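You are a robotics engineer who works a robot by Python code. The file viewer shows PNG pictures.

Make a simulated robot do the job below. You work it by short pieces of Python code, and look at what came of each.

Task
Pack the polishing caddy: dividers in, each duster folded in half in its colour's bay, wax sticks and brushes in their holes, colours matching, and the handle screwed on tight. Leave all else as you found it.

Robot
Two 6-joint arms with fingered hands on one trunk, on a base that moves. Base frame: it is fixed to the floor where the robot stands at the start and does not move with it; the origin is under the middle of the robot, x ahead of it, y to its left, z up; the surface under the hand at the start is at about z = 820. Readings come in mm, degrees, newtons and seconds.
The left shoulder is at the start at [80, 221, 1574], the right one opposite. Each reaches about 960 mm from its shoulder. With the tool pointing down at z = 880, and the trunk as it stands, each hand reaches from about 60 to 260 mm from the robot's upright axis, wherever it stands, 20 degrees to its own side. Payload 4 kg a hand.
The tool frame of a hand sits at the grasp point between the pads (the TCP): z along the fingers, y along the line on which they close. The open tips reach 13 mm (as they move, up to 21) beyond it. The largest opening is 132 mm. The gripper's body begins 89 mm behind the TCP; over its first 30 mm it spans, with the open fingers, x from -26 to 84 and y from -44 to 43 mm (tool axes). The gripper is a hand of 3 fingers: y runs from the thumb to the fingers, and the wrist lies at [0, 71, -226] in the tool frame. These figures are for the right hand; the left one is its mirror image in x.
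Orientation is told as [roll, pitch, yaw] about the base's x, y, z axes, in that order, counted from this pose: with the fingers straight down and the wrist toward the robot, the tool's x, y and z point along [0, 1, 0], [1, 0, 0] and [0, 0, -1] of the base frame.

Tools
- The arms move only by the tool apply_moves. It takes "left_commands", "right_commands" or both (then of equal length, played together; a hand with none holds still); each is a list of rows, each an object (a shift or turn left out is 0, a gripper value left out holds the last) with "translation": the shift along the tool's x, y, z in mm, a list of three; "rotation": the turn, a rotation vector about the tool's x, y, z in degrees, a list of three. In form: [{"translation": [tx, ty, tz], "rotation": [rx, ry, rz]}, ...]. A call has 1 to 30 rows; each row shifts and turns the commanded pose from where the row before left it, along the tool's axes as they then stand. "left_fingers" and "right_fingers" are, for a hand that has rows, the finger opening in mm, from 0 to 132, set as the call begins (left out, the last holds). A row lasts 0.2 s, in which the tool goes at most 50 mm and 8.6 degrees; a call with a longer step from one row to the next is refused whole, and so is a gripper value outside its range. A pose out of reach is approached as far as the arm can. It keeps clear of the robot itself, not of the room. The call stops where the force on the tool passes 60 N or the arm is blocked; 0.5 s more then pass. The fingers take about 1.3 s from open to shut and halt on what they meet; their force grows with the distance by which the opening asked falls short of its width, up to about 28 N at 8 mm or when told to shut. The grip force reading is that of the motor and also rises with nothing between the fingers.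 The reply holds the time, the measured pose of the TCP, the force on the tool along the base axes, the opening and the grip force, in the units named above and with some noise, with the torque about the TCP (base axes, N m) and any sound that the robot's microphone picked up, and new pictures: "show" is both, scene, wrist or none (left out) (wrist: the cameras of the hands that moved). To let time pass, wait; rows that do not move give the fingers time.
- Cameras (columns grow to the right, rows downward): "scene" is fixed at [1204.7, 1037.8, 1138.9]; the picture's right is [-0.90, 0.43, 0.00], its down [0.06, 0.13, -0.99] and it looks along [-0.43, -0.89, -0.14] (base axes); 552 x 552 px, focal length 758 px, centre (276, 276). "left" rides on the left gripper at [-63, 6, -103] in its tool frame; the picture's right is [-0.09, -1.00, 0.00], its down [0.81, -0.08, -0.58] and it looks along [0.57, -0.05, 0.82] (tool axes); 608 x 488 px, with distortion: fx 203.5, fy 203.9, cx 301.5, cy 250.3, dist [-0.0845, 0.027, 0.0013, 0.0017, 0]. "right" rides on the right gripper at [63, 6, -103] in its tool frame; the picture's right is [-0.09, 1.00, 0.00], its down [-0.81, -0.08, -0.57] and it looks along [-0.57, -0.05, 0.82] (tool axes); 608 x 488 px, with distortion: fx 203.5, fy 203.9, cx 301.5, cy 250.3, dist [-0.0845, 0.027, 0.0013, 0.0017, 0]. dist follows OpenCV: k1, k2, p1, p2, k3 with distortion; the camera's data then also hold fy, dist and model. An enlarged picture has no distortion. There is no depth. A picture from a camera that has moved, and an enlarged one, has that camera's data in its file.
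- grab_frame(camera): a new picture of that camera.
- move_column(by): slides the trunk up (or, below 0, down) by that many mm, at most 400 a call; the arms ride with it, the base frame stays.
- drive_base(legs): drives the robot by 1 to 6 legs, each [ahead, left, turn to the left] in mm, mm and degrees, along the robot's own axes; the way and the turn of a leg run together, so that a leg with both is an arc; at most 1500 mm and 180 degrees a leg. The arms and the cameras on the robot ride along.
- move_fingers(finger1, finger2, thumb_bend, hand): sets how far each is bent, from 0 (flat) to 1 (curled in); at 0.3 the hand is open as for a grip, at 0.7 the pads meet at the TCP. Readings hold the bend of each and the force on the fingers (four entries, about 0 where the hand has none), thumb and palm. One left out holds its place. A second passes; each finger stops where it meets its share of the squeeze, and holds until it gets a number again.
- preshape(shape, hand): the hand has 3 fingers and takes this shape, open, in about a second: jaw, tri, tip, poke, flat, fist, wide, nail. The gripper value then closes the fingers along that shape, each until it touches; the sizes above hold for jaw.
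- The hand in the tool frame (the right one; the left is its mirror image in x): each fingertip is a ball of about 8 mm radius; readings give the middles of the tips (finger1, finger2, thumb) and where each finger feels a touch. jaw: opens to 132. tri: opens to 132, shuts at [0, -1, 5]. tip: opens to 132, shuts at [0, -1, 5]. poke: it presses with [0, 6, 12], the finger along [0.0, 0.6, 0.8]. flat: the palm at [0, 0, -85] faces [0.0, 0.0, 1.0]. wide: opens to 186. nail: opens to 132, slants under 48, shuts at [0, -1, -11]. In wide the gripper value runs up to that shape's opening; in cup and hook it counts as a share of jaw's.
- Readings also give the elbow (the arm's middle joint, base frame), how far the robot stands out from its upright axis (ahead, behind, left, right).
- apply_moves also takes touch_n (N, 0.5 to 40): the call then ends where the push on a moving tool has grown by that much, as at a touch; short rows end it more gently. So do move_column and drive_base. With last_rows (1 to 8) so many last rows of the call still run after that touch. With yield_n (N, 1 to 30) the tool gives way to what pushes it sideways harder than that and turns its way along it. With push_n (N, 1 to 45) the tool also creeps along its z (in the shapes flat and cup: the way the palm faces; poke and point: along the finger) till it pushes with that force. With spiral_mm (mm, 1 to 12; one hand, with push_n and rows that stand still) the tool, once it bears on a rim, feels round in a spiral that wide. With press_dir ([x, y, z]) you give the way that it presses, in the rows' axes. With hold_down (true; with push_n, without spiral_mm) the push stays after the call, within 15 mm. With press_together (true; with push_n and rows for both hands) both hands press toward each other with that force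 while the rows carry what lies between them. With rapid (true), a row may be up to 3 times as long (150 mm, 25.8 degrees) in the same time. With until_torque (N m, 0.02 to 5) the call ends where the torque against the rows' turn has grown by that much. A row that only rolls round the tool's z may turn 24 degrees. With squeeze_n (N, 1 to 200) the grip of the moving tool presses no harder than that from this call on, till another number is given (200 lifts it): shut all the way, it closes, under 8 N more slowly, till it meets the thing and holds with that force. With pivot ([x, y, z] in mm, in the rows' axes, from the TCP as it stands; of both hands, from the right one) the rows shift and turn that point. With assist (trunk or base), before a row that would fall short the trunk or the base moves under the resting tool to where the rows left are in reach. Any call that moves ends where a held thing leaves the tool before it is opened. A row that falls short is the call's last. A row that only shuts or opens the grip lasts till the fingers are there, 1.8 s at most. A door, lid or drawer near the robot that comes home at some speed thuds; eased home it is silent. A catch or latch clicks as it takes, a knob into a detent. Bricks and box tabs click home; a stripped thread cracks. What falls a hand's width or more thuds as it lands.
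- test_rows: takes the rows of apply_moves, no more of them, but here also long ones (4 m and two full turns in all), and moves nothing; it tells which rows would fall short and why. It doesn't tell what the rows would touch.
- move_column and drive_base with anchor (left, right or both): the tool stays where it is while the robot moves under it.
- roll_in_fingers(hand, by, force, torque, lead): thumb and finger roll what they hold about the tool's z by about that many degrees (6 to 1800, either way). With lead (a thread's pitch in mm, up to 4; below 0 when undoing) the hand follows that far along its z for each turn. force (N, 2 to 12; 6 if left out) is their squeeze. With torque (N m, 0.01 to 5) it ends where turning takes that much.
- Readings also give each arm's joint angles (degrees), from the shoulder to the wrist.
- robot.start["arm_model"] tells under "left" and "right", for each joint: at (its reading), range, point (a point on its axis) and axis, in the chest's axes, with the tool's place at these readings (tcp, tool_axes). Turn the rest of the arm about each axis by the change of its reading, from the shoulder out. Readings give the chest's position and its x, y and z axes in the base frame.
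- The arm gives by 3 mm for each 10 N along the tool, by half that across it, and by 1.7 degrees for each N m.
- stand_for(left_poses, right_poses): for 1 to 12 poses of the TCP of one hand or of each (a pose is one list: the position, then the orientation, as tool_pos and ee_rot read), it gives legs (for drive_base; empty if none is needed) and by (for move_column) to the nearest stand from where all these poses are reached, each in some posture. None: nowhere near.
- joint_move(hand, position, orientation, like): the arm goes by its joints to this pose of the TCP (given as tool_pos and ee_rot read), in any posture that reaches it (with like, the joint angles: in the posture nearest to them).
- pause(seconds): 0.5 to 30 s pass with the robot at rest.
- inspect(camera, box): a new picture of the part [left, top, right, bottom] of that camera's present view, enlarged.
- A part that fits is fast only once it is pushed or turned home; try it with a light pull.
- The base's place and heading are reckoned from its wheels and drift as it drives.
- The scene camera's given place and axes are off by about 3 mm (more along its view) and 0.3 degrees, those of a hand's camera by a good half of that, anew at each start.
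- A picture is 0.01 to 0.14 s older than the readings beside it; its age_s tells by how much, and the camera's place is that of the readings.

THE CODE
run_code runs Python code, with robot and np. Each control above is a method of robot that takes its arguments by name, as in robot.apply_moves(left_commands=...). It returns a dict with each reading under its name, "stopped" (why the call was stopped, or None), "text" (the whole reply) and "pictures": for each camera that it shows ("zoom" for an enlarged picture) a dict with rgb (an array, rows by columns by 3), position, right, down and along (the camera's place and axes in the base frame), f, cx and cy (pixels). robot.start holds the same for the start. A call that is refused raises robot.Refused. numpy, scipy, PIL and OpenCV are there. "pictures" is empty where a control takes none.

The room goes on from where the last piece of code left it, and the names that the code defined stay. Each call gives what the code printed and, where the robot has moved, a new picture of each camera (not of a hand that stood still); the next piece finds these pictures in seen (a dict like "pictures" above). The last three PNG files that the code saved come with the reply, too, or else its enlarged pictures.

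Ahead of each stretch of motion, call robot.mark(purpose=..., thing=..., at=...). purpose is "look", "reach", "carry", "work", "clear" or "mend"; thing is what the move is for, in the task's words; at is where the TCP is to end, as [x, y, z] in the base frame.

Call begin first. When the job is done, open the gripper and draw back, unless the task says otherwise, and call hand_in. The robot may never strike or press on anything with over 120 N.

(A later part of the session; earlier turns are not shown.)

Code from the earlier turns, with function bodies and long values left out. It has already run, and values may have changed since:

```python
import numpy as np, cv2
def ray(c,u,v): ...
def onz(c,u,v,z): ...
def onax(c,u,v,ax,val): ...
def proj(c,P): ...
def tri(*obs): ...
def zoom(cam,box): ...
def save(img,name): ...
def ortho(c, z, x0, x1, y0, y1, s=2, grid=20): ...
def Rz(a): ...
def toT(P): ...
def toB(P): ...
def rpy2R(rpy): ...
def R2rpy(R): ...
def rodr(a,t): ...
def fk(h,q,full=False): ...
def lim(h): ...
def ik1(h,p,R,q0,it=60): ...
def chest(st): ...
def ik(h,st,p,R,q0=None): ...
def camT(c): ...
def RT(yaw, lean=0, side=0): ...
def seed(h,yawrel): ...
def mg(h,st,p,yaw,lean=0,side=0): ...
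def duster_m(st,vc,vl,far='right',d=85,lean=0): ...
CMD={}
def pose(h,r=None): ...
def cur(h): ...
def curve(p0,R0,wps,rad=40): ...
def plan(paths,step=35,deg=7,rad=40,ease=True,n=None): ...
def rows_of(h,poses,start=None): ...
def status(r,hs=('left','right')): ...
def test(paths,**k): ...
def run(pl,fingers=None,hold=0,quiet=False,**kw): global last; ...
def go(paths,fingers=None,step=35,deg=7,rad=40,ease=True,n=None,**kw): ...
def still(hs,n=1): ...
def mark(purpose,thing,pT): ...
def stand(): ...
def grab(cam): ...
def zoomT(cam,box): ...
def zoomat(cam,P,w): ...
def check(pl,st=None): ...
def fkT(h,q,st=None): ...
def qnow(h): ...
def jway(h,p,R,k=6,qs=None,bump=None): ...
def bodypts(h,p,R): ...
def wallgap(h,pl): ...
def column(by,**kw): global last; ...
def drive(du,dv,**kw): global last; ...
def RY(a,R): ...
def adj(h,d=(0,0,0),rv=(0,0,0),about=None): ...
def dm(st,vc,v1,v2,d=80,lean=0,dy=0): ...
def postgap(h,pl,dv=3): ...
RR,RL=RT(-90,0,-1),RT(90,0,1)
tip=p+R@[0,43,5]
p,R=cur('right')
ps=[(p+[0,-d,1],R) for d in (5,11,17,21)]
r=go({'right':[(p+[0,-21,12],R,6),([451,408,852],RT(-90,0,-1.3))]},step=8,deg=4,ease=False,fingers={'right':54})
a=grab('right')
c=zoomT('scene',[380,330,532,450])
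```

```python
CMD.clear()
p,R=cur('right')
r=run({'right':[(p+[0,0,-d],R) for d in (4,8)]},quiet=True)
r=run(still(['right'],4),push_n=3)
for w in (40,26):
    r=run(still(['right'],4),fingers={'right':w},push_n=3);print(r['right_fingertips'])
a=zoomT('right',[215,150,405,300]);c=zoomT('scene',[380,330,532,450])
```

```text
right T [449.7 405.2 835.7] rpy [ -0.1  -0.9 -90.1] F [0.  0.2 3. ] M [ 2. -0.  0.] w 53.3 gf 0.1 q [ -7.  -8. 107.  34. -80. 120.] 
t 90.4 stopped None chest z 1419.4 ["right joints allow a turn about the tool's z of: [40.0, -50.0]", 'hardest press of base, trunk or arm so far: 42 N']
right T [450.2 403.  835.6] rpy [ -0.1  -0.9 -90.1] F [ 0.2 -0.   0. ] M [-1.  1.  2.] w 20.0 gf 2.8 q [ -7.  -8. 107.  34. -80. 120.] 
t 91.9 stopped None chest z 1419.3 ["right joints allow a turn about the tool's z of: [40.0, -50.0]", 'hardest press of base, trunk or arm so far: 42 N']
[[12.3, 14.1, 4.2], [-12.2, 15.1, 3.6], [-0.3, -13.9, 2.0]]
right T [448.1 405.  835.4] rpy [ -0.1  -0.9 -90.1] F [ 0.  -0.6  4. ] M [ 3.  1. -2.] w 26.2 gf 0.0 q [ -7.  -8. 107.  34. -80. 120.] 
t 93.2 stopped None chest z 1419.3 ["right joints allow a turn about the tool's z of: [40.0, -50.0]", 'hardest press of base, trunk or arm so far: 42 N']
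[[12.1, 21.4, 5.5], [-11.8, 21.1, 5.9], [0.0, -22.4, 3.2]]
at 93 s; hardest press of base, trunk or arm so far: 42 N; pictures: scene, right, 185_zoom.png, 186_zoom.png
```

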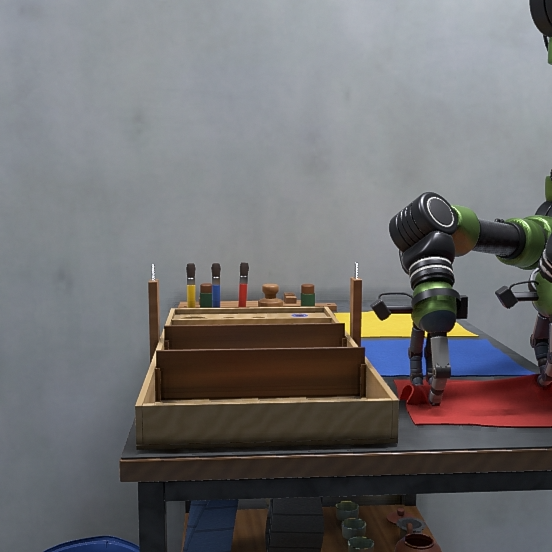

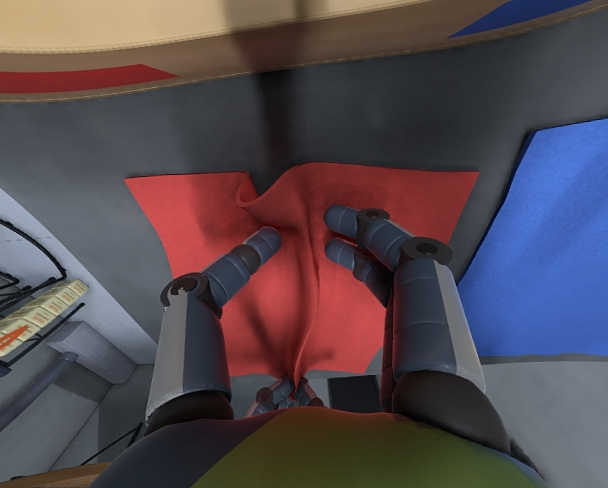

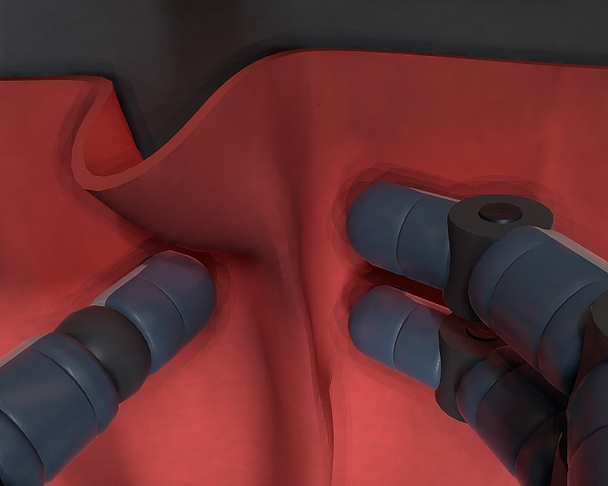

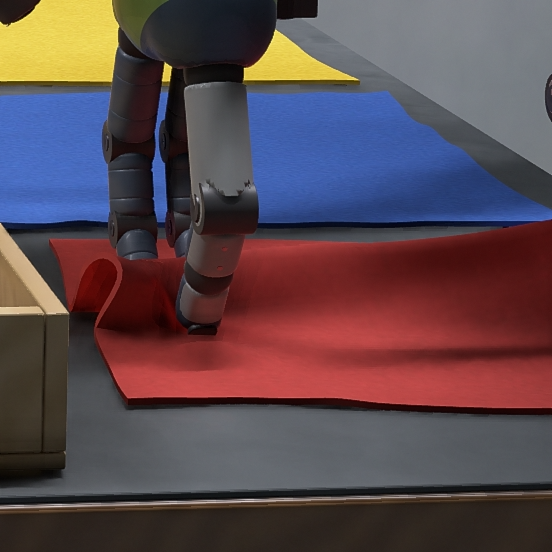

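```python
r=run(still(['right'],7),fingers={'right':0},push_n=2);print(r['right_fingertips'])
a=zoomT('right',[215,150,405,300]);c=zoomT('scene',[380,330,532,450])
b=grab('right');b2=grab('left')
save(np.hstack([ortho(b,823,230,520,280,560,2,20),ortho(b2,823,230,520,280,560,2,20)]),'a.png');save(a['rgb'],'b.png');save(c['rgb'],'c.png')
```

```text
right T [450.9 404.7 837.3] rpy [ -0.1  -0.9 -90.1] F [-0.7 -0.5  2.2] M [-2.  1.  2.] w 0.0 gf 27.9 q [ -7.  -7. 108.  34. -80. 120.] 
t 95.2 stopped None chest z 1419.3 ["right joints allow a turn about the tool's z of: [40.0, -50.0]", 'hardest press of base, trunk or arm so far: 42 N']
[[12.5, 8.6, 5.5], [-12.6, 8.8, 5.3], [-0.6, -5.9, 4.9]]
at 96 s; hardest press of base, trunk or arm so far: 42 N; pictures: scene, right, a.png, b.png, c.png
```

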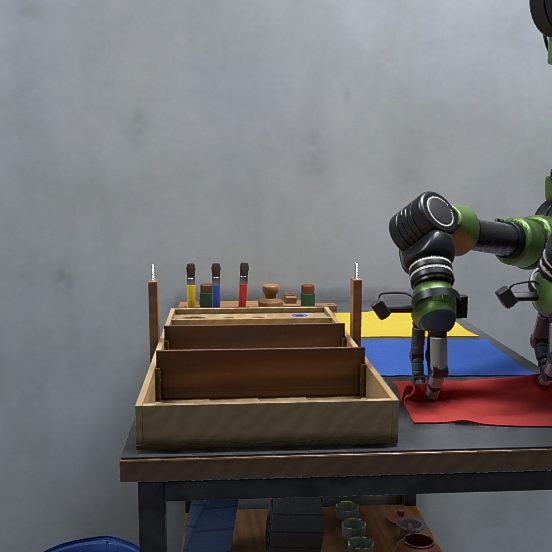

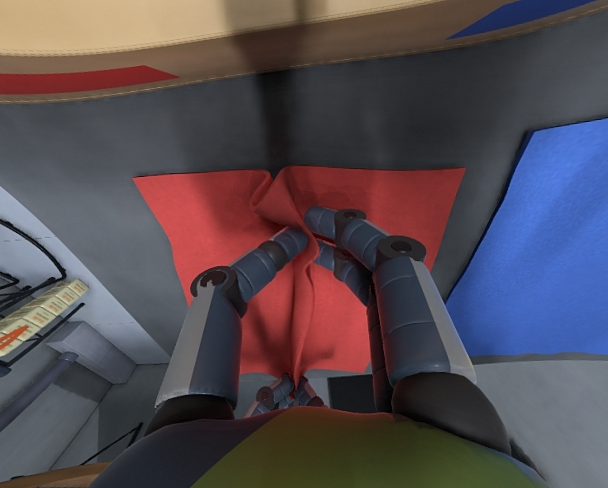

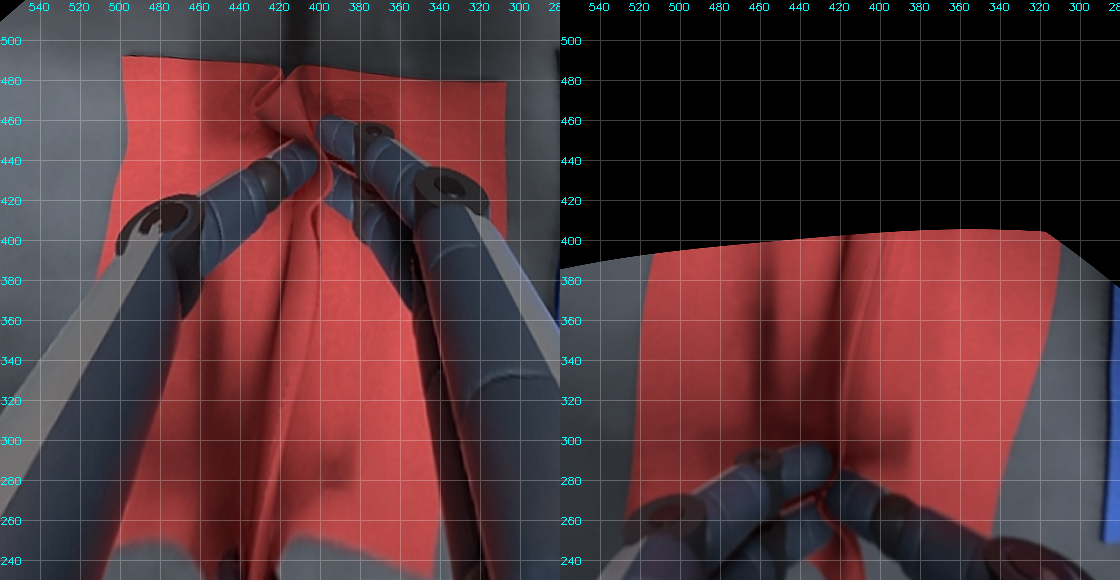

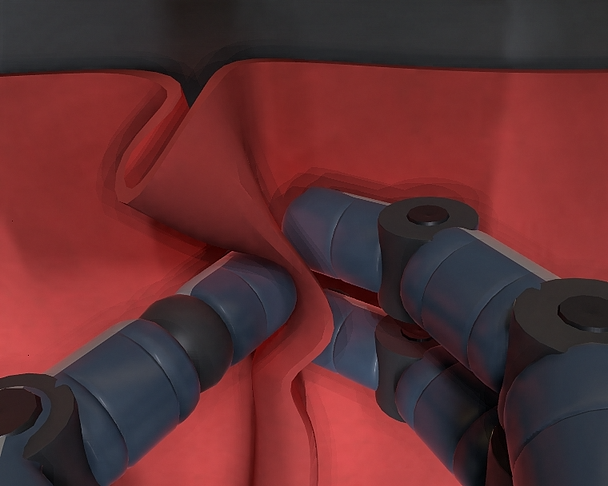

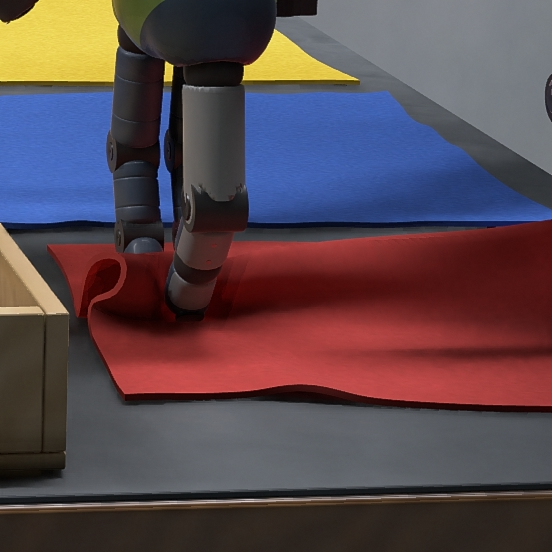

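```python
CMD.clear()
OFF={'right':np.array([0,1.5,5.]),'left':np.array([0,-9.5,3.])}  # pinch point in tool frame
def both(u,v,z,lean=0,side=0,dy=0,d=80,rad=40):
    out={}
    for h,s,y in(('right',1,-90-dy),('left',-1,90+dy)):
        R=RT(y,lean,side);out[h]=(np.array([u+s*d,v,z])-R@OFF[h],R,rad)
    return out
def seq(*ws): return {h:[w[h] for w in ws] for h in('right','left')}
P=seq(both(371,420,890,d=80),both(385,445,985,5,0,4,d=80,rad=50),both(560,450,992,8,0,6,d=80),both(683.5,418,992,8,0,6,d=80))
pl=plan(P,step=28);check(pl);test(P,step=28)
for cz in (1370,1400):
  st=stand()[:3]+(cz,)
  for w in (both(683.5,412,935,8,0,6),both(683.5,470,878,8,-10,6),both(683.5,508,854,8,-15,6)):
    print(cz,[np.round(ik(h,st,w[h][0],w[h][1],qnow(h))[1:],1) for h in w])
```

```text
right [34, 32, 29, 27, 25, 23, 22, 21, 22, 22, 23, 24, 25, 26, 27, 28, 29, 30] q end [  5.  36.  74.  34. -85. 115.]
left [24, 23, 20, 18, 15, 13, 11, 11, 11, 12, 13, 14, 15, 17, 19, 21, 23, 24] q end [-31.  33.  78.  37. -91. 110.]
every row is in reach
left fingertips at the last pose, as now bent (base frame): [[729.0, 166.0, 995.0], [706.0, 171.0, 991.0], [714.0, 157.0, 994.0]]
right fingertips at the last pose, as now bent (base frame): [[870.0, 94.0, 990.0], [849.0, 106.0, 987.0], [866.0, 112.0, 991.0]]
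1370 [array([ 0., 30.]), array([ 0., 25.])]
1370 [array([ 0. , 40.9]), array([ 0. , 28.4])]
1370 [array([ 0. , 34.5]), array([ 0., 28.])]
1400 [array([ 0. , 33.6]), array([ 0. , 28.5])]
1400 [array([ 0. , 45.7]), array([ 0. , 31.6])]
1400 [array([ 0., 22.]), array([ 0. , 31.1])]
at 96 s; hardest press of base, trunk or arm so far: 42 N; pictures: scene
```

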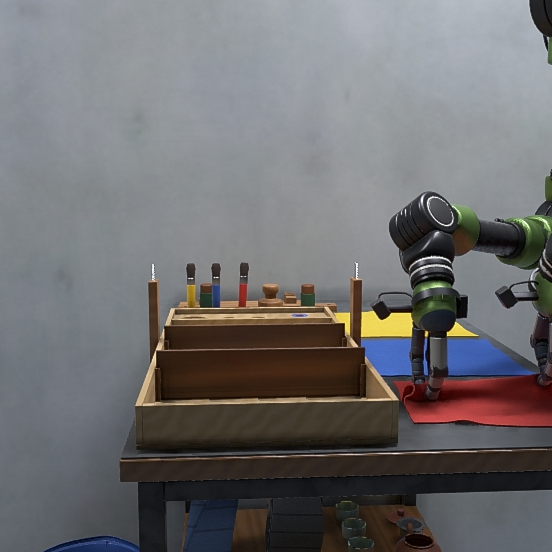

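```python
mark('carry','red duster',[763,508,858])
P=seq(both(371,420,885),both(378,445,990,5,0,4))
r=go(P,step=22)
c=zoomT('scene',[352,230,552,430])
```

```text
right T [457.4 447.6 994.4] rpy [  4.9   0.4 -94.1] F [-0.2  1.2  0. ] M [3. 4. 0.] w 0.0 gf 27.9 q [-15.   1. 126.  27. -95. 139.]  err [-0.2  1.1 -0.6] [ 0.1  0.1 -0.1]
left T [299.  452.  995.1] rpy [-4.6  0.6 94. ] F [ 0.4  0.1 -0.9] M [-2.  3.  1.] w 7.9 gf 29.0 q [ -34.   -7.  134.   39. -106.  123.]  err [ 1.9 -2.5  2.2] [-0.3  0.4  0. ]
t 98.7 stopped None chest z 1419.3 ["left joints allow a turn about the tool's z of: [10.0, -50.0]", "right joints allow a turn about the tool's z of: [30.0, -30.0]", 'hardest press of base, trunk or arm so far: 42 N']
at 99 s; hardest press of base, trunk or arm so far: 42 N; pictures: scene, right, left, 197_zoom.png
```

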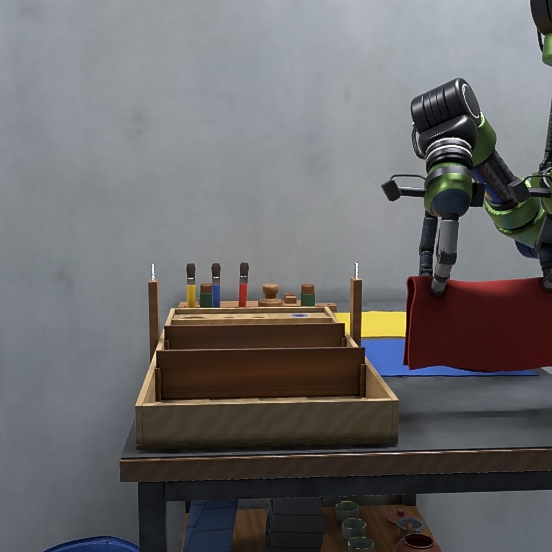

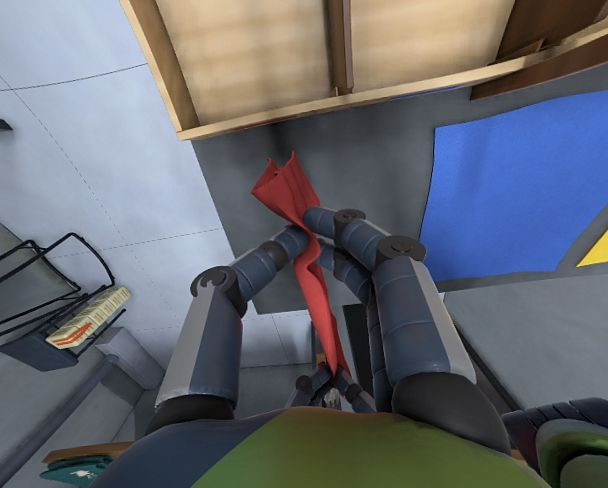

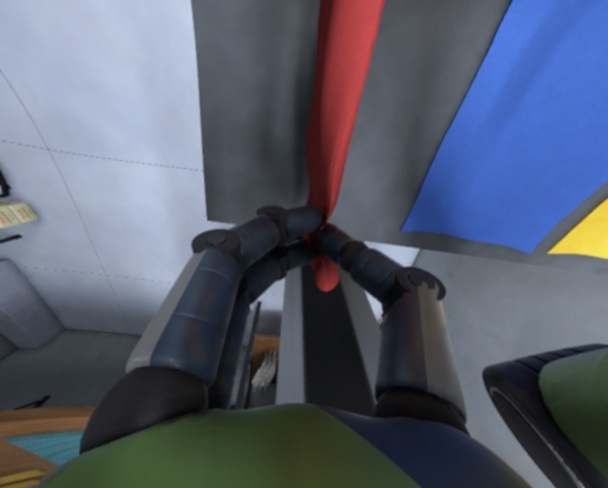

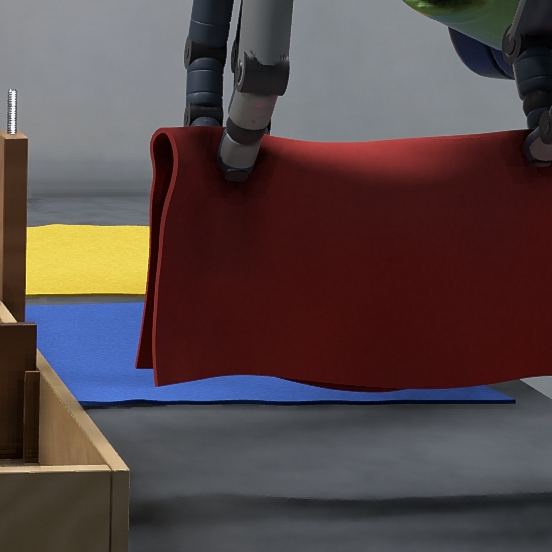

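```python
print([onax(camT(c),*p,1,450) for p in[(157,386),(137,368),(400,390),(165,128)]])
P=seq(both(480,448,997,7,0,5),both(683.5,432,995,8,0,6,rad=35),both(683.5,420,945,8,0,6))
pl=plan(P,step=28);check(pl)
r=run(pl)
```

```text
[array([312.5, 450. , 837.2]), array([323.7, 450. , 846.5]), array([183.9, 450. , 845.5]), array([311.6, 450. , 980.9])]
right [21, 20, 20, 21, 21, 22, 22, 23, 24, 26, 27, 29, 33, 34, 35] q end [  5.  34.  68.  35. -80. 111.]
left [10, 10, 10, 10, 11, 12, 13, 14, 15, 17, 19, 21, 25, 28, 29] q end [-31.  32.  73.  38. -86. 105.]
right T [764.3 421.7 948.6] rpy [  7.8   0.6 -96.1] F [ 0.2 -0.6 -0.7] M [-0.  1. -2.] w 0.0 gf 28.3 q [  4.  35.  68.  34. -79. 112.]  err [ 1.4  0.2 -1.4] [-0.2  0.2 -0.2]
left T [604.6 428.4 947.4] rpy [-7.5  0.6 95.8] F [-0.  -0.5  0.2] M [1. 3. 1.] w 7.9 gf 28.0 q [-31.  33.  72.  37. -86. 105.]  err [ 2.5 -1.  -0.4] [ 0.2  0.5 -0.1]
t 106.9 stopped None chest z 1419.2 ["left joints allow a turn about the tool's z of: [60.0, -60.0]", "right joints allow a turn about the tool's z of: [50.0, -80.0]", 'hardest press of base, trunk or arm so far: 42 N']
at 107 s; hardest press of base, trunk or arm so far: 42 N; pictures: scene, right, left
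```

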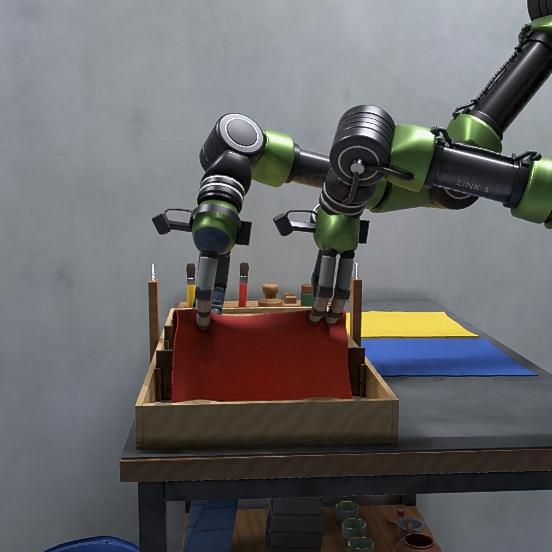

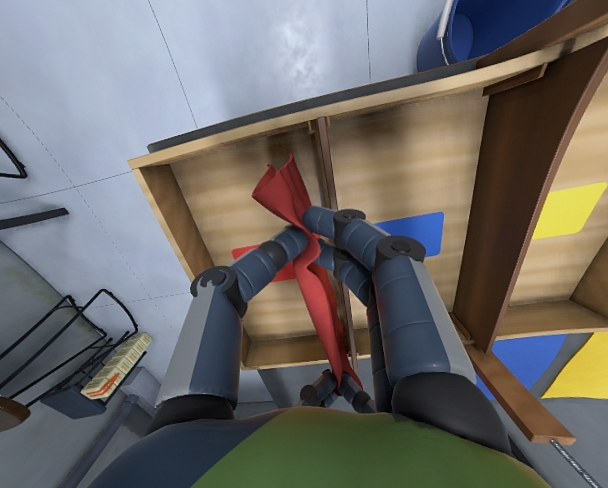

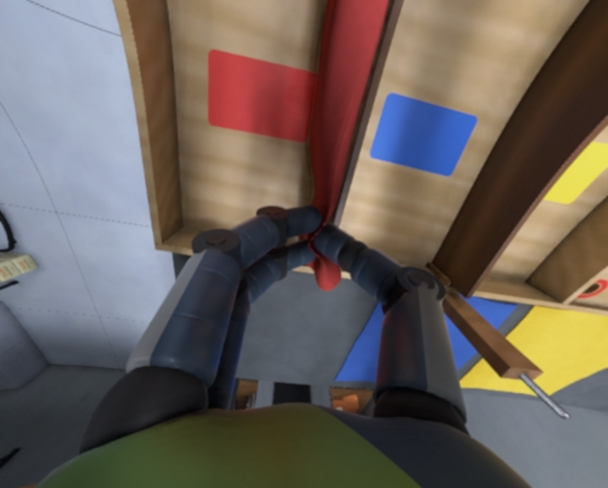

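```python
P=seq(both(682.5,412,934,8,0,6,rad=6),both(682.5,420,924,8,0,6,rad=8),both(682.5,440,906,9,-3,6),both(682.5,470,880,10,-8,6),both(682.5,495,862,11,-12,6),both(682.5,509,854,12,-14,6))
pl=plan(P,step=9);q=check(pl)
rows={h+'_commands':rows_of(h,p) for h,p in pl.items()};t=robot.test_rows(**rows)['text'];print(t)
if 'every row is in reach' in t:
    mark('work','red duster',[763,510,858])
    r=run(pl)
    a=grab('right');b=grab('left')
    save(np.hstack([ortho(a,828,520,850,380,580,2,20),ortho(b,828,520,850,380,580,2,20)]),'a.png')
```

```text
right [36, 36, 37, 38, 40, 41, 42, 44, 45, 47, 48, 47, 45, 41, 37, 33, 30, 28] q end [ -9.  48.  30.  19. -54. 112.]
left [29, 30, 31, 32, 32, 33, 33, 33, 34, 34, 34, 35, 35, 35, 35, 35, 35, 35] q end [-16.  28.  58.  56. -80.  81.]
every row is in reach
left fingertips at the last pose, as now bent (base frame): [[761.0, 251.0, 855.0], [738.0, 255.0, 850.0], [746.0, 242.0, 857.0]]
right fingertips at the last pose, as now bent (base frame): [[902.0, 179.0, 855.0], [882.0, 190.0, 849.0], [898.0, 197.0, 851.0]]
right T [761.4 510.7 857.2] rpy [ 13.3 -12.7 -96.1] F [0.3 0.1 0.1] M [ 1. -2.  1.] w 0.0 gf 27.2 q [ -9.  49.  29.  19. -53. 112.]  err [-0.2 -0.9 -1.2] [-0.   0.1 -0.1]
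left T [600.7 515.3 855.7] rpy [-10.2  14.8  96. ] F [ 0.2 -4.1  3.6] M [23.  4.  9.] w 7.4 gf 27.5 q [-17.  29.  58.  56. -80.  81.]  err [-0.2 -3.5  1.3] [ 0.3  0.3 -0.2]
t 114.7 stopped None chest z 1418.5 ["left joints allow a turn about the tool's z of: [130.0, -70.0]", "right joints allow a turn about the tool's z of: [40.0, 0.0]", 'hardest press of base, trunk or arm so far: 42 N']
at 115 s; hardest press of base, trunk or arm so far: 42 N; pictures: scene, right, left, a.png
```

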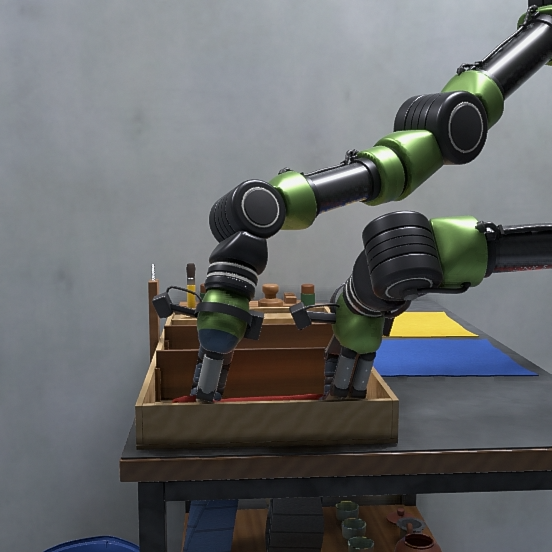

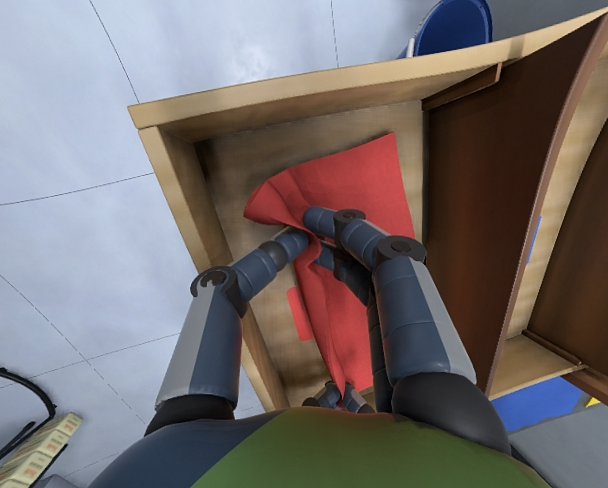

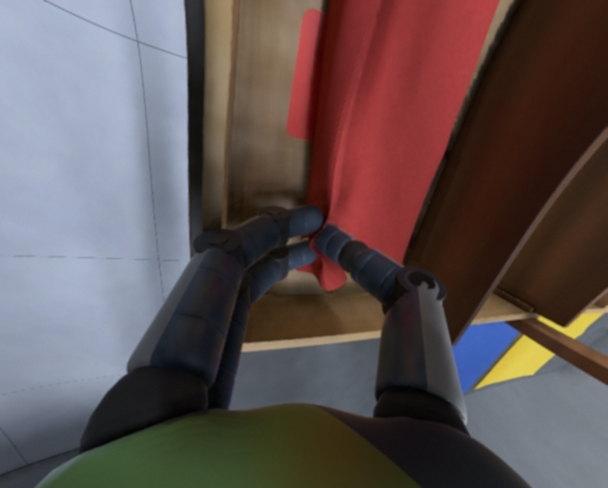

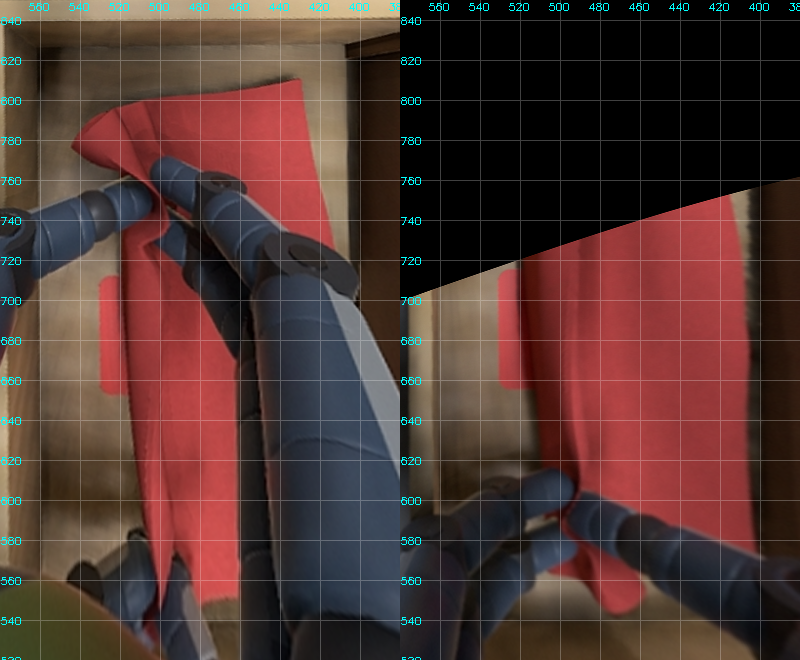

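```python
mark('clear','red duster',[761,515,930])
P=seq(both(682.5,507,856,12,-9,6,rad=3),both(682.5,511,872,11,-4,6,rad=8),both(680,515,925,10,0,6))
r=go(P,step=9,ease=False,fingers={'right':24,'left':24})
a=grab('right');b=grab('left')
save(np.hstack([ortho(a,830,520,850,380,580,2,20),ortho(b,830,520,850,380,580,2,20)]),'a.png')
```

```text
right T [757.7 515.3 927.2] rpy [ 10.1   1.2 -95.7] F [-0.5  0.8  0. ] M [ 1.  2. -4.] w 25.3 gf 0.0 q [ -4.  39.  57.  32. -68. 114.]  err [-1.6 -1.2 -2.8] [ 0.1 -0.2  0.2]
left T [600.  523.  928.2] rpy [-10.    1.1  95.8] F [ 1.2 -0.6 -1.3] M [-0.  1. -2.] w 24.2 gf 0.0 q [-21.  29.  75.  40. -89.  96.]  err [ 1.5 -1.4  0.4] [-0.1 -0.1 -0.1]
t 117.9 stopped None chest z 1419.3 ["left joints allow a turn about the tool's z of: [50.0, -70.0]", "right joints allow a turn about the tool's z of: [40.0, -50.0]", 'hardest press of base, trunk or arm so far: 42 N']
at 118 s; hardest press of base, trunk or arm so far: 42 N; pictures: scene, right, left, a.png
```

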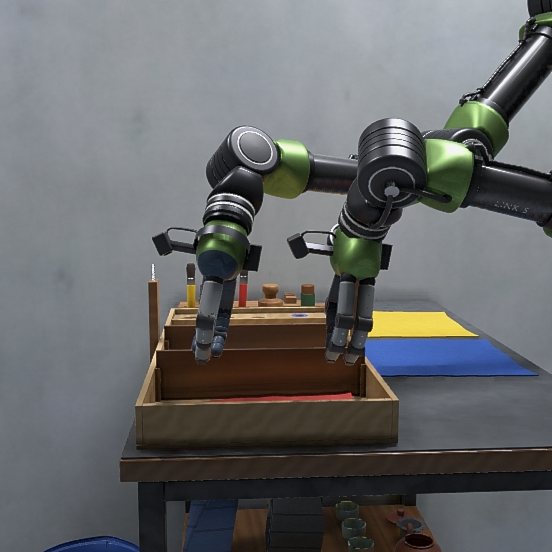

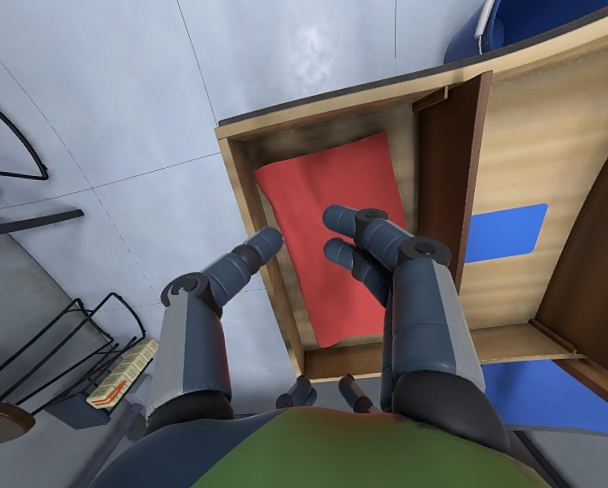

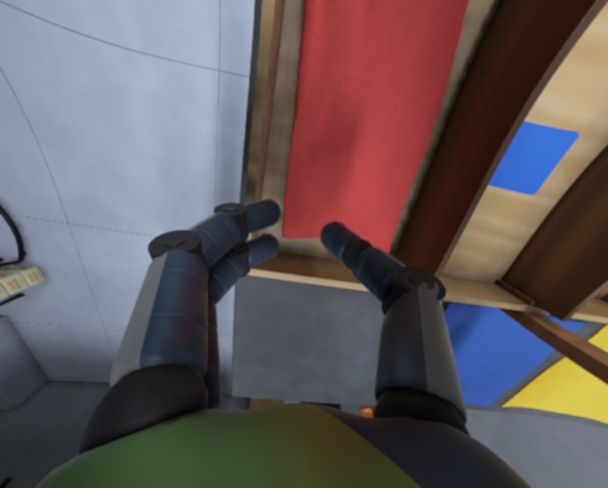

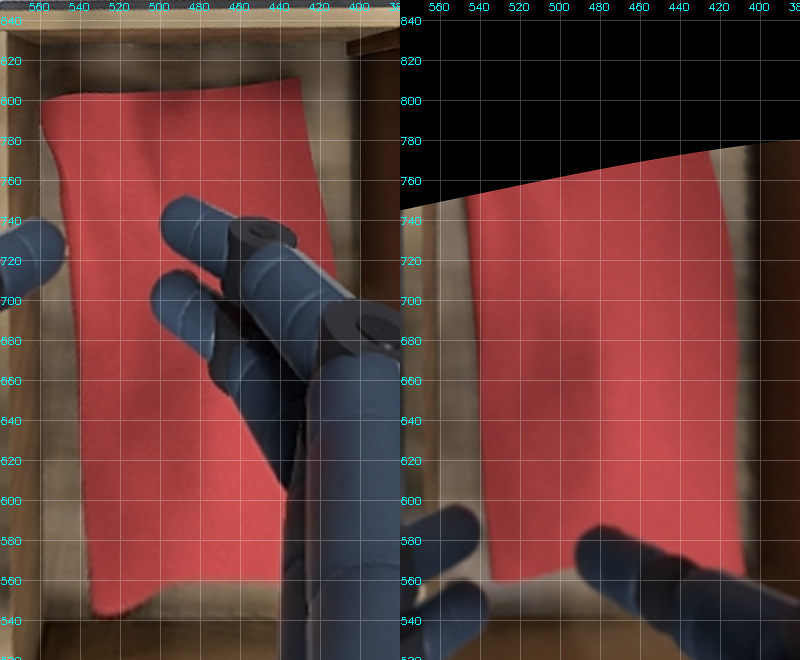

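```python
def segd(a0,a1,b0,b1):
    s=np.linspace(0,1,15);A=a0+(a1-a0)*s[:,None];B=b0+(b1-b0)*s[:,None]
    return np.linalg.norm(A[:,None]-B[None],axis=2).min()
def armgap(st,w):
    L={}
    for h in w:
        q,e,m=ik(h,st,w[h][0],w[h][1],seed(h,R2rpy(w[h][1])[2]-st[2]));c,Rc=chest(st)
        P_=[c+Rc@p for p in fk(h,q,True)[2]]
        L[h]=([P_[1],P_[2],P_[4],w[h][0]+w[h][1]@[0,0,-120]],m if e<1 else -e)
    a,b=L['right'][0],L['left'][0]
    return round(min(segd(a[i],a[i+1],b[j],b[j+1]) for i in range(3) for j in range(3))),round(L['right'][1]),round(L['left'][1])
OFF={'right':np.array([0,0,5.]),'left':np.array([0,0,5.])}
print('red ref',armgap(stand(),both(371,436,831)),armgap(stand(),both(378,445,990,5,0,4)),armgap(stand(),both(683,420,945,8,0,6)))
for vb in (349,250,200,150):
    st=(7,vb,22.1,1419)
    print(vb,[armgap(st,w) for w in (both(371,157,831),both(378,200,990,5,0,4),both(683,305,995,8,0,6),both(683,245,940,8,0,6),both(683,335,860,10,0,6))])
for vb in (100,50,0,-50):
    st=(7,vb,22.1,1419)
    print('yel',vb,[armgap(st,w) for w in (both(371,-123,831),both(378,-80,990,5,0,4),both(683,140,995,8,0,6),both(683,205,940,8,0,6),both(683,75,940,8,0,6),both(683,165,860,10,0,6),both(683,115,860,10,0,6))])
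```

```text
red ref (160, 38, 27) (153, 20, 11) (140, 35, 29)
349 [(69, 7, 34), (47, -11, 25), (105, 21, 33), (103, 23, 46), (139, 41, 49)]
250 [(119, 20, 42), (101, 9, 21), (128, 28, 25), (126, 30, 36), (157, 49, 40)]
200 [(140, 26, 39), (123, 13, 18), (138, 32, 21), (136, 34, 32), (157, 45, 37)]
150 [(157, 31, 35), (141, 16, 14), (149, 37, 18), (146, 38, 28), (157, 33, 33)]
yel 100 [(53, 3, 32), (30, -32, 23), (124, 27, 26), (149, 39, 28), (121, 28, 38), (153, 47, 42), (145, 43, 46)]
yel 50 [(79, 9, 36), (58, 0, 26), (135, 31, 22), (158, 44, 24), (132, 32, 34), (157, 49, 38), (153, 47, 42)]
yel 0 [(104, 16, 40), (85, 6, 23), (146, 35, 19), (158, 46, 21), (142, 36, 30), (157, 39, 35), (157, 49, 38)]
yel -50 [(127, 22, 41), (111, 11, 20), (156, 40, 16), (158, 30, 19), (152, 41, 26), (157, 19, 32), (157, 39, 35)]
at 118 s; hardest press of base, trunk or arm so far: 42 N; pictures: none, as the robot has not moved
```

```python
mark('reach','blue duster',[451,157,836])
r=drive(0,-190)
a=grab('right');b=grab('left')
save(np.hstack([ortho(a,895,520,850,180,420,2,20),ortho(b,823,220,550,0,320,2,20)]),'a.png')
P=seq(both(660,325,960,10,0,6),both(400,300,960,5,0,3,rad=60),both(371,170,940,2,0,0),both(371,157,860))
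pl=plan(P,step=35);check(pl);test(P,step=35);print(postgap('right',pl),postgap('left',pl))
```

```text
left T [598.7 328.8 928.3] rpy [-9.8  0.9 95.5] F [0.3 0.4 0. ] M [ 0.  0. -1.] w 24.2 gf 0.1 q [-21.  29.  75.  40. -89.  96.] 
right T [758.3 321.7 927.8] rpy [ 10.    1.3 -95.9] F [-0.2  0.2  0.4] M [ 2.  3. -2.] w 24.8 gf 0.0 q [ -4.  39.  57.  32. -68. 114.] 
t 120.0 stopped None chest z 1418.3 ['hardest press of base, trunk or arm so far: 42 N']
[   2.6  158.3   21.8 1418.3]
right [46, 42, 38, 35, 33, 31, 29, 28, 27, 25, 23, 21, 20, 22, 25, 26] q end [  2. -11. 115.  37. -89. 114.]
left [24, 21, 18, 16, 14, 12, 11, 10, 10, 12, 15, 18, 22, 27, 30, 32] q end [-51.  -6. 110.  34. -83. 122.]
every row is in reach
left fingertips at the last pose, as now bent (base frame): [[348.0, 52.0, 859.0], [325.0, 61.0, 859.0], [321.0, 18.0, 860.0]]
right fingertips at the last pose, as now bent (base frame): [[480.0, -44.0, 860.0], [458.0, -35.0, 860.0], [484.0, -1.0, 861.0]]
[73, 92, 113, 104, 76, 50, 30, 20, 16, 12, 9, 20, 37, 39, 42, 44] [56, 47, 37, 37, 48, 68, 93, 118, 134, 141, 141, 145, 149, 148, 147, 148]
at 120 s; hardest press of base, trunk or arm so far: 42 N; pictures: scene, right, left, a.png
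```

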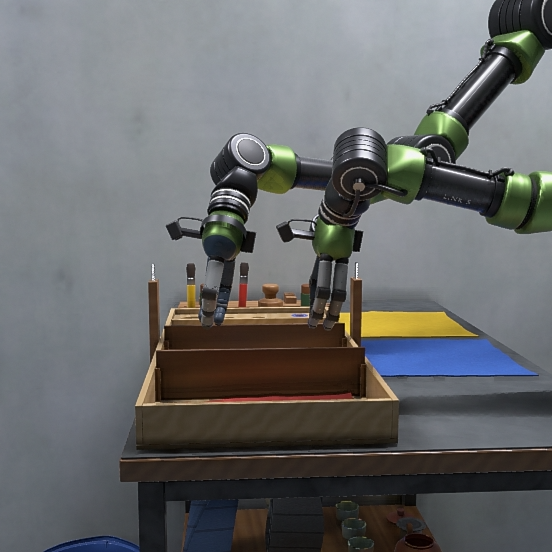

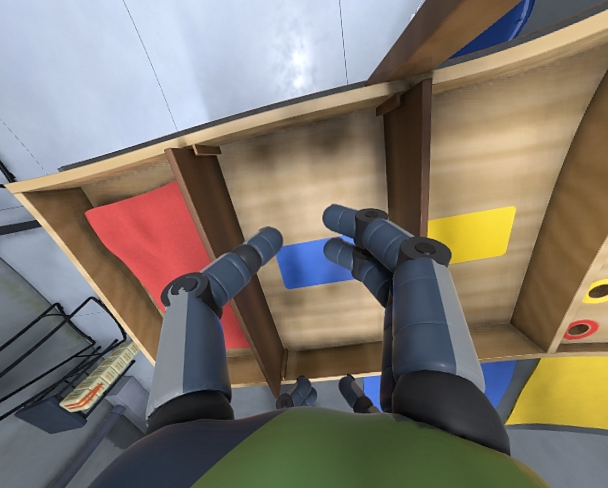

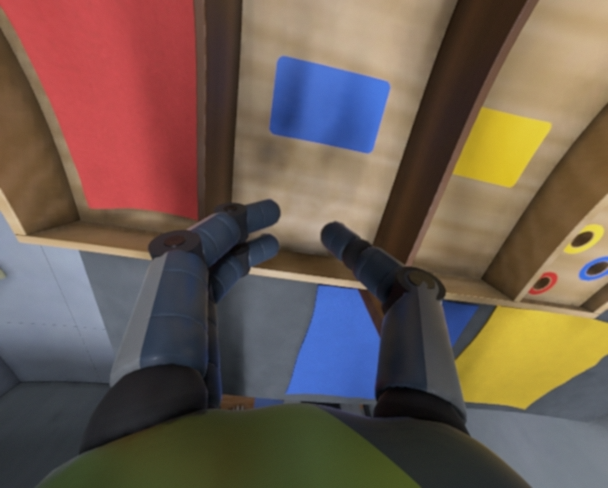

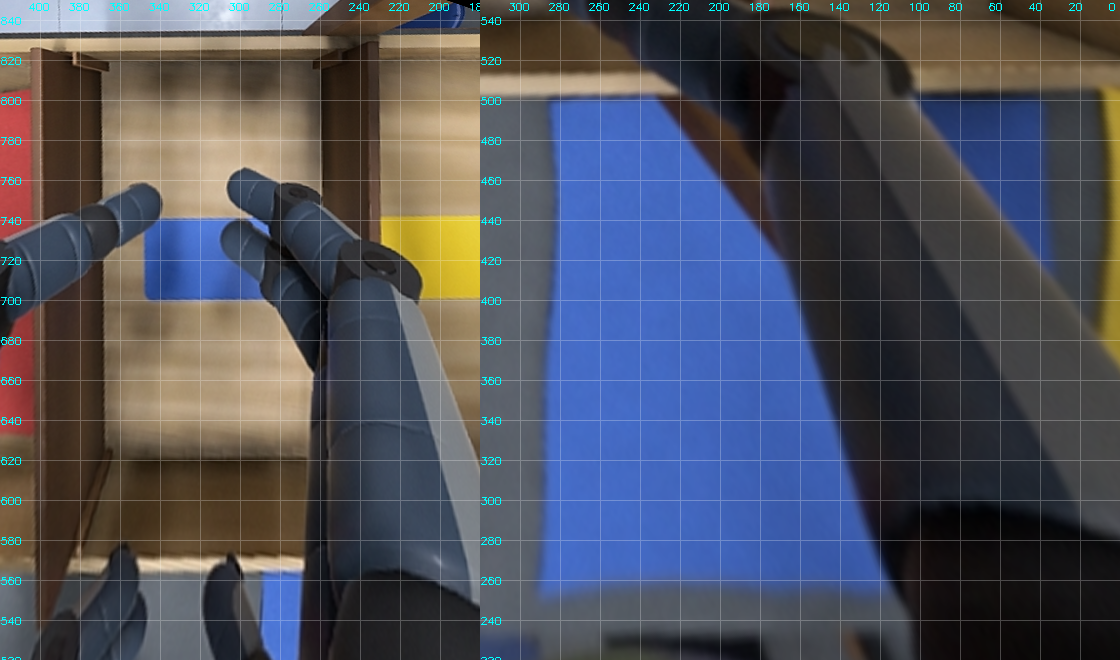

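```python
def bothp(u,v,z,tilt=1.2,d=80):
    return {'right':(np.array([u+d,v,z]),RT(-90,0,-tilt)),'left':(np.array([u-d,v,z]),RT(90,0,tilt))}
P=seq(both(660,325,960,10,0,6),both(365,320,962,6,0,3,rad=50),both(366,175,950,3,0,0),bothp(372,159,895),bothp(372,159,850))
pl=plan(P,step=38);check(pl);print(postgap('right',pl))
t=robot.test_rows(**{h+'_commands':rows_of(h,p) for h,p in pl.items()})['text'];print(t)
if 'every row is in reach' in t:
    r=run(pl,fingers={'right':54,'left':54})
    a=grab('right');b=grab('left')
    save(np.hstack([ortho(a,823,230,520,10,310,1.8,20),ortho(b,823,230,520,10,310,1.8,20)]),'a.png')
```

```text
right [46, 42, 38, 35, 33, 32, 30, 30, 29, 28, 24, 21, 20, 20, 23, 26, 28] q end [  1. -10. 112.  36. -87. 113.]
left [24, 21, 18, 15, 13, 11, 10, 9, 8, 10, 13, 16, 19, 23, 27, 31, 33] q end [-51.  -6. 108.  33. -82. 121.]
[73, 94, 118, 101, 74, 52, 38, 38, 49, 52, 37, 30, 37, 42, 38, 39, 39]
every row is in reach
left fingertips at the last pose, as now bent (base frame): [[349.0, 53.0, 845.0], [327.0, 62.0, 845.0], [323.0, 20.0, 845.0]]
right fingertips at the last pose, as now bent (base frame): [[482.0, -42.0, 846.0], [459.0, -33.0, 846.0], [486.0, 0.0, 846.0]]
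right T [451.9 158.  850.3] rpy [ -0.1  -1.4 -90.2] F [-1.1  0.4  0. ] M [ 7. -1. -1.] w 54.1 gf 0.1 q [  1. -10. 113.  36. -87. 114.]  err [-0.1 -1.   0.3] [-0.2  0.1 -0.2]
left T [293.2 157.7 848.7] rpy [-0.4 -1.1 90.3] F [-0.1  0.5 -0.8] M [-4. -1. -1.] w 53.8 gf 0.1 q [-52.  -6. 108.  33. -82. 121.]  err [ 1.2 -1.3 -1.3] [-0.1 -0.4  0.3]
t 124.9 stopped None chest z 1419.3 ["left joints allow a turn about the tool's z of: [50.0, -40.0]", "right joints allow a turn about the tool's z of: [50.0, -40.0]", 'hardest press of base, trunk or arm so far: 42 N']
at 125 s; hardest press of base, trunk or arm so far: 42 N; pictures: scene, right, left, a.png
```

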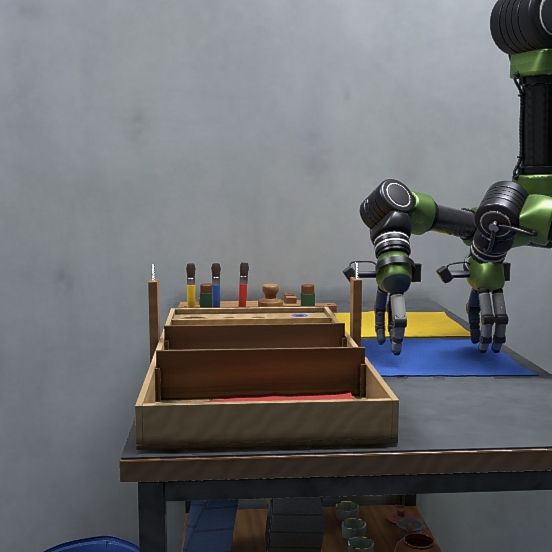

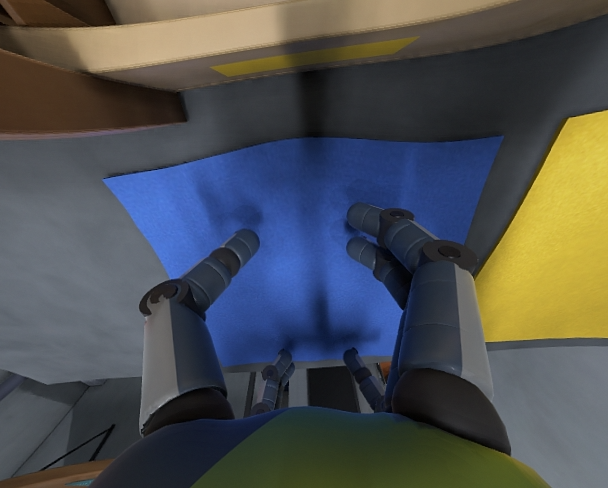

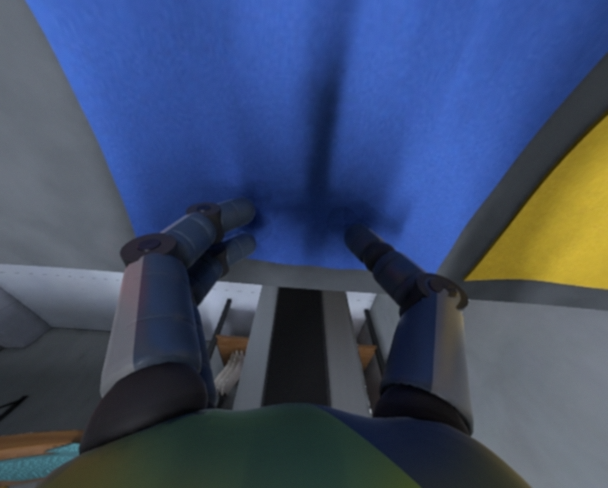

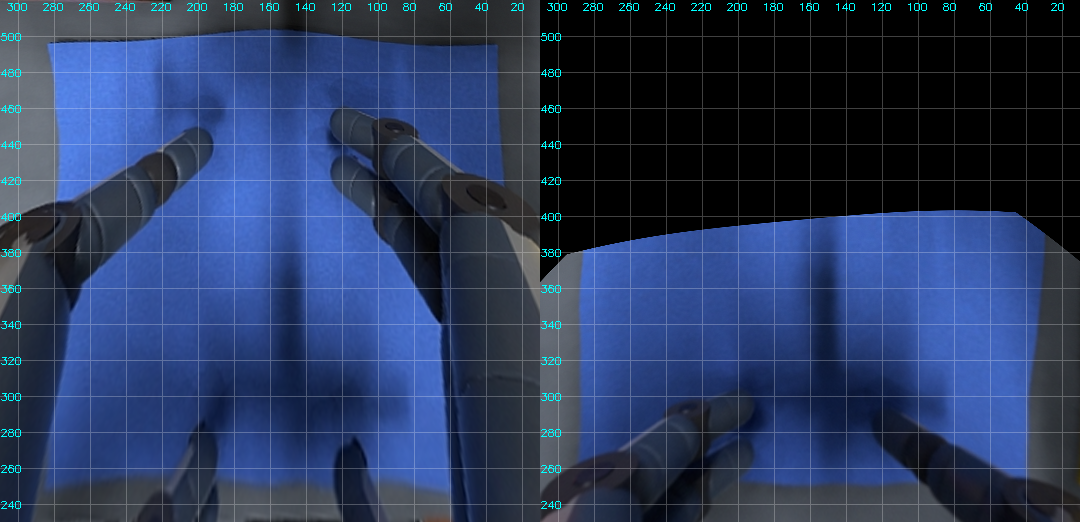

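```python
CMD.clear()
pl={h:[(cur(h)[0]+[0,dv*f,(839.5-cur(h)[0][2])*f],cur(h)[1]) for f in (.5,1)] for h,dv in(('right',-0.5),('left',3))}
r=run(pl,quiet=True)
r=run(still(['right','left'],5),push_n=3)
mark('work','blue duster',[452,158,836])
r=run(still(['right','left'],6),fingers={'right':32,'left':32},push_n=3)
for h in('right','left'):print(r[h+'_fingertips'])
a=zoomT('right',[215,150,405,300]);b=zoomT('left',[215,160,405,310]);c=zoomT('scene',[350,300,552,420])
```

```text
right T [451.9 159.3 835.9] rpy [ -0.2  -1.2 -90.2] F [0.6 0.4 4.7] M [10.  2.  3.] w 54.1 gf 0.0 q [  1. -11. 110.  36. -85. 112.] 
left T [292.7 160.7 836.5] rpy [-0.2 -0.9 90.2] F [-0.2  0.8  4.7] M [-16.   1.  -3.] w 53.8 gf 0.1 q [-51.  -6. 106.  34. -80. 119.] 
t 127.4 stopped None chest z 1417.5 ["left joints allow a turn about the tool's z of: [50.0, -40.0]", "right joints allow a turn about the tool's z of: [50.0, -40.0]", 'hardest press of base, trunk or arm so far: 42 N']
right T [451.7 158.7 836.1] rpy [ -0.1  -1.3 -90.2] F [-0.  -1.1  0.8] M [7. 2. 1.] w 30.2 gf 0.0 q [  1. -11. 110.  36. -85. 112.] 
left T [292.8 161.1 836. ] rpy [-0.3 -1.1 90.3] F [-0.2  2.1  3. ] M [-3. -0.  2.] w 30.4 gf 0.1 q [-51.  -6. 106.  34. -80. 119.] 
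t 128.7 stopped stopped in row 3 (right hand): the held thing left the tool; the commanded pose is now the measured one chest z 1417.4 ["left joints allow a turn about the tool's z of: [50.0, -40.0]", "right joints allow a turn about the tool's z of: [50.0, -40.0]", 'hardest press of base, trunk or arm so far: 42 N', 'stopped in row 3 (right hand): the held thing left the tool; the commanded pose is now the measured one']
[[12.8, 23.2, 4.8], [-11.8, 23.4, 4.9], [0.6, -22.1, 4.4]]
[[-12.0, 22.0, 5.4], [12.4, 21.7, 5.7], [0.8, -21.9, 2.7]]
at 129 s; hardest press of base, trunk or arm so far: 42 N; pictures: scene, right, left, 223_zoom.png, 224_zoom.png, 225_zoom.png
```

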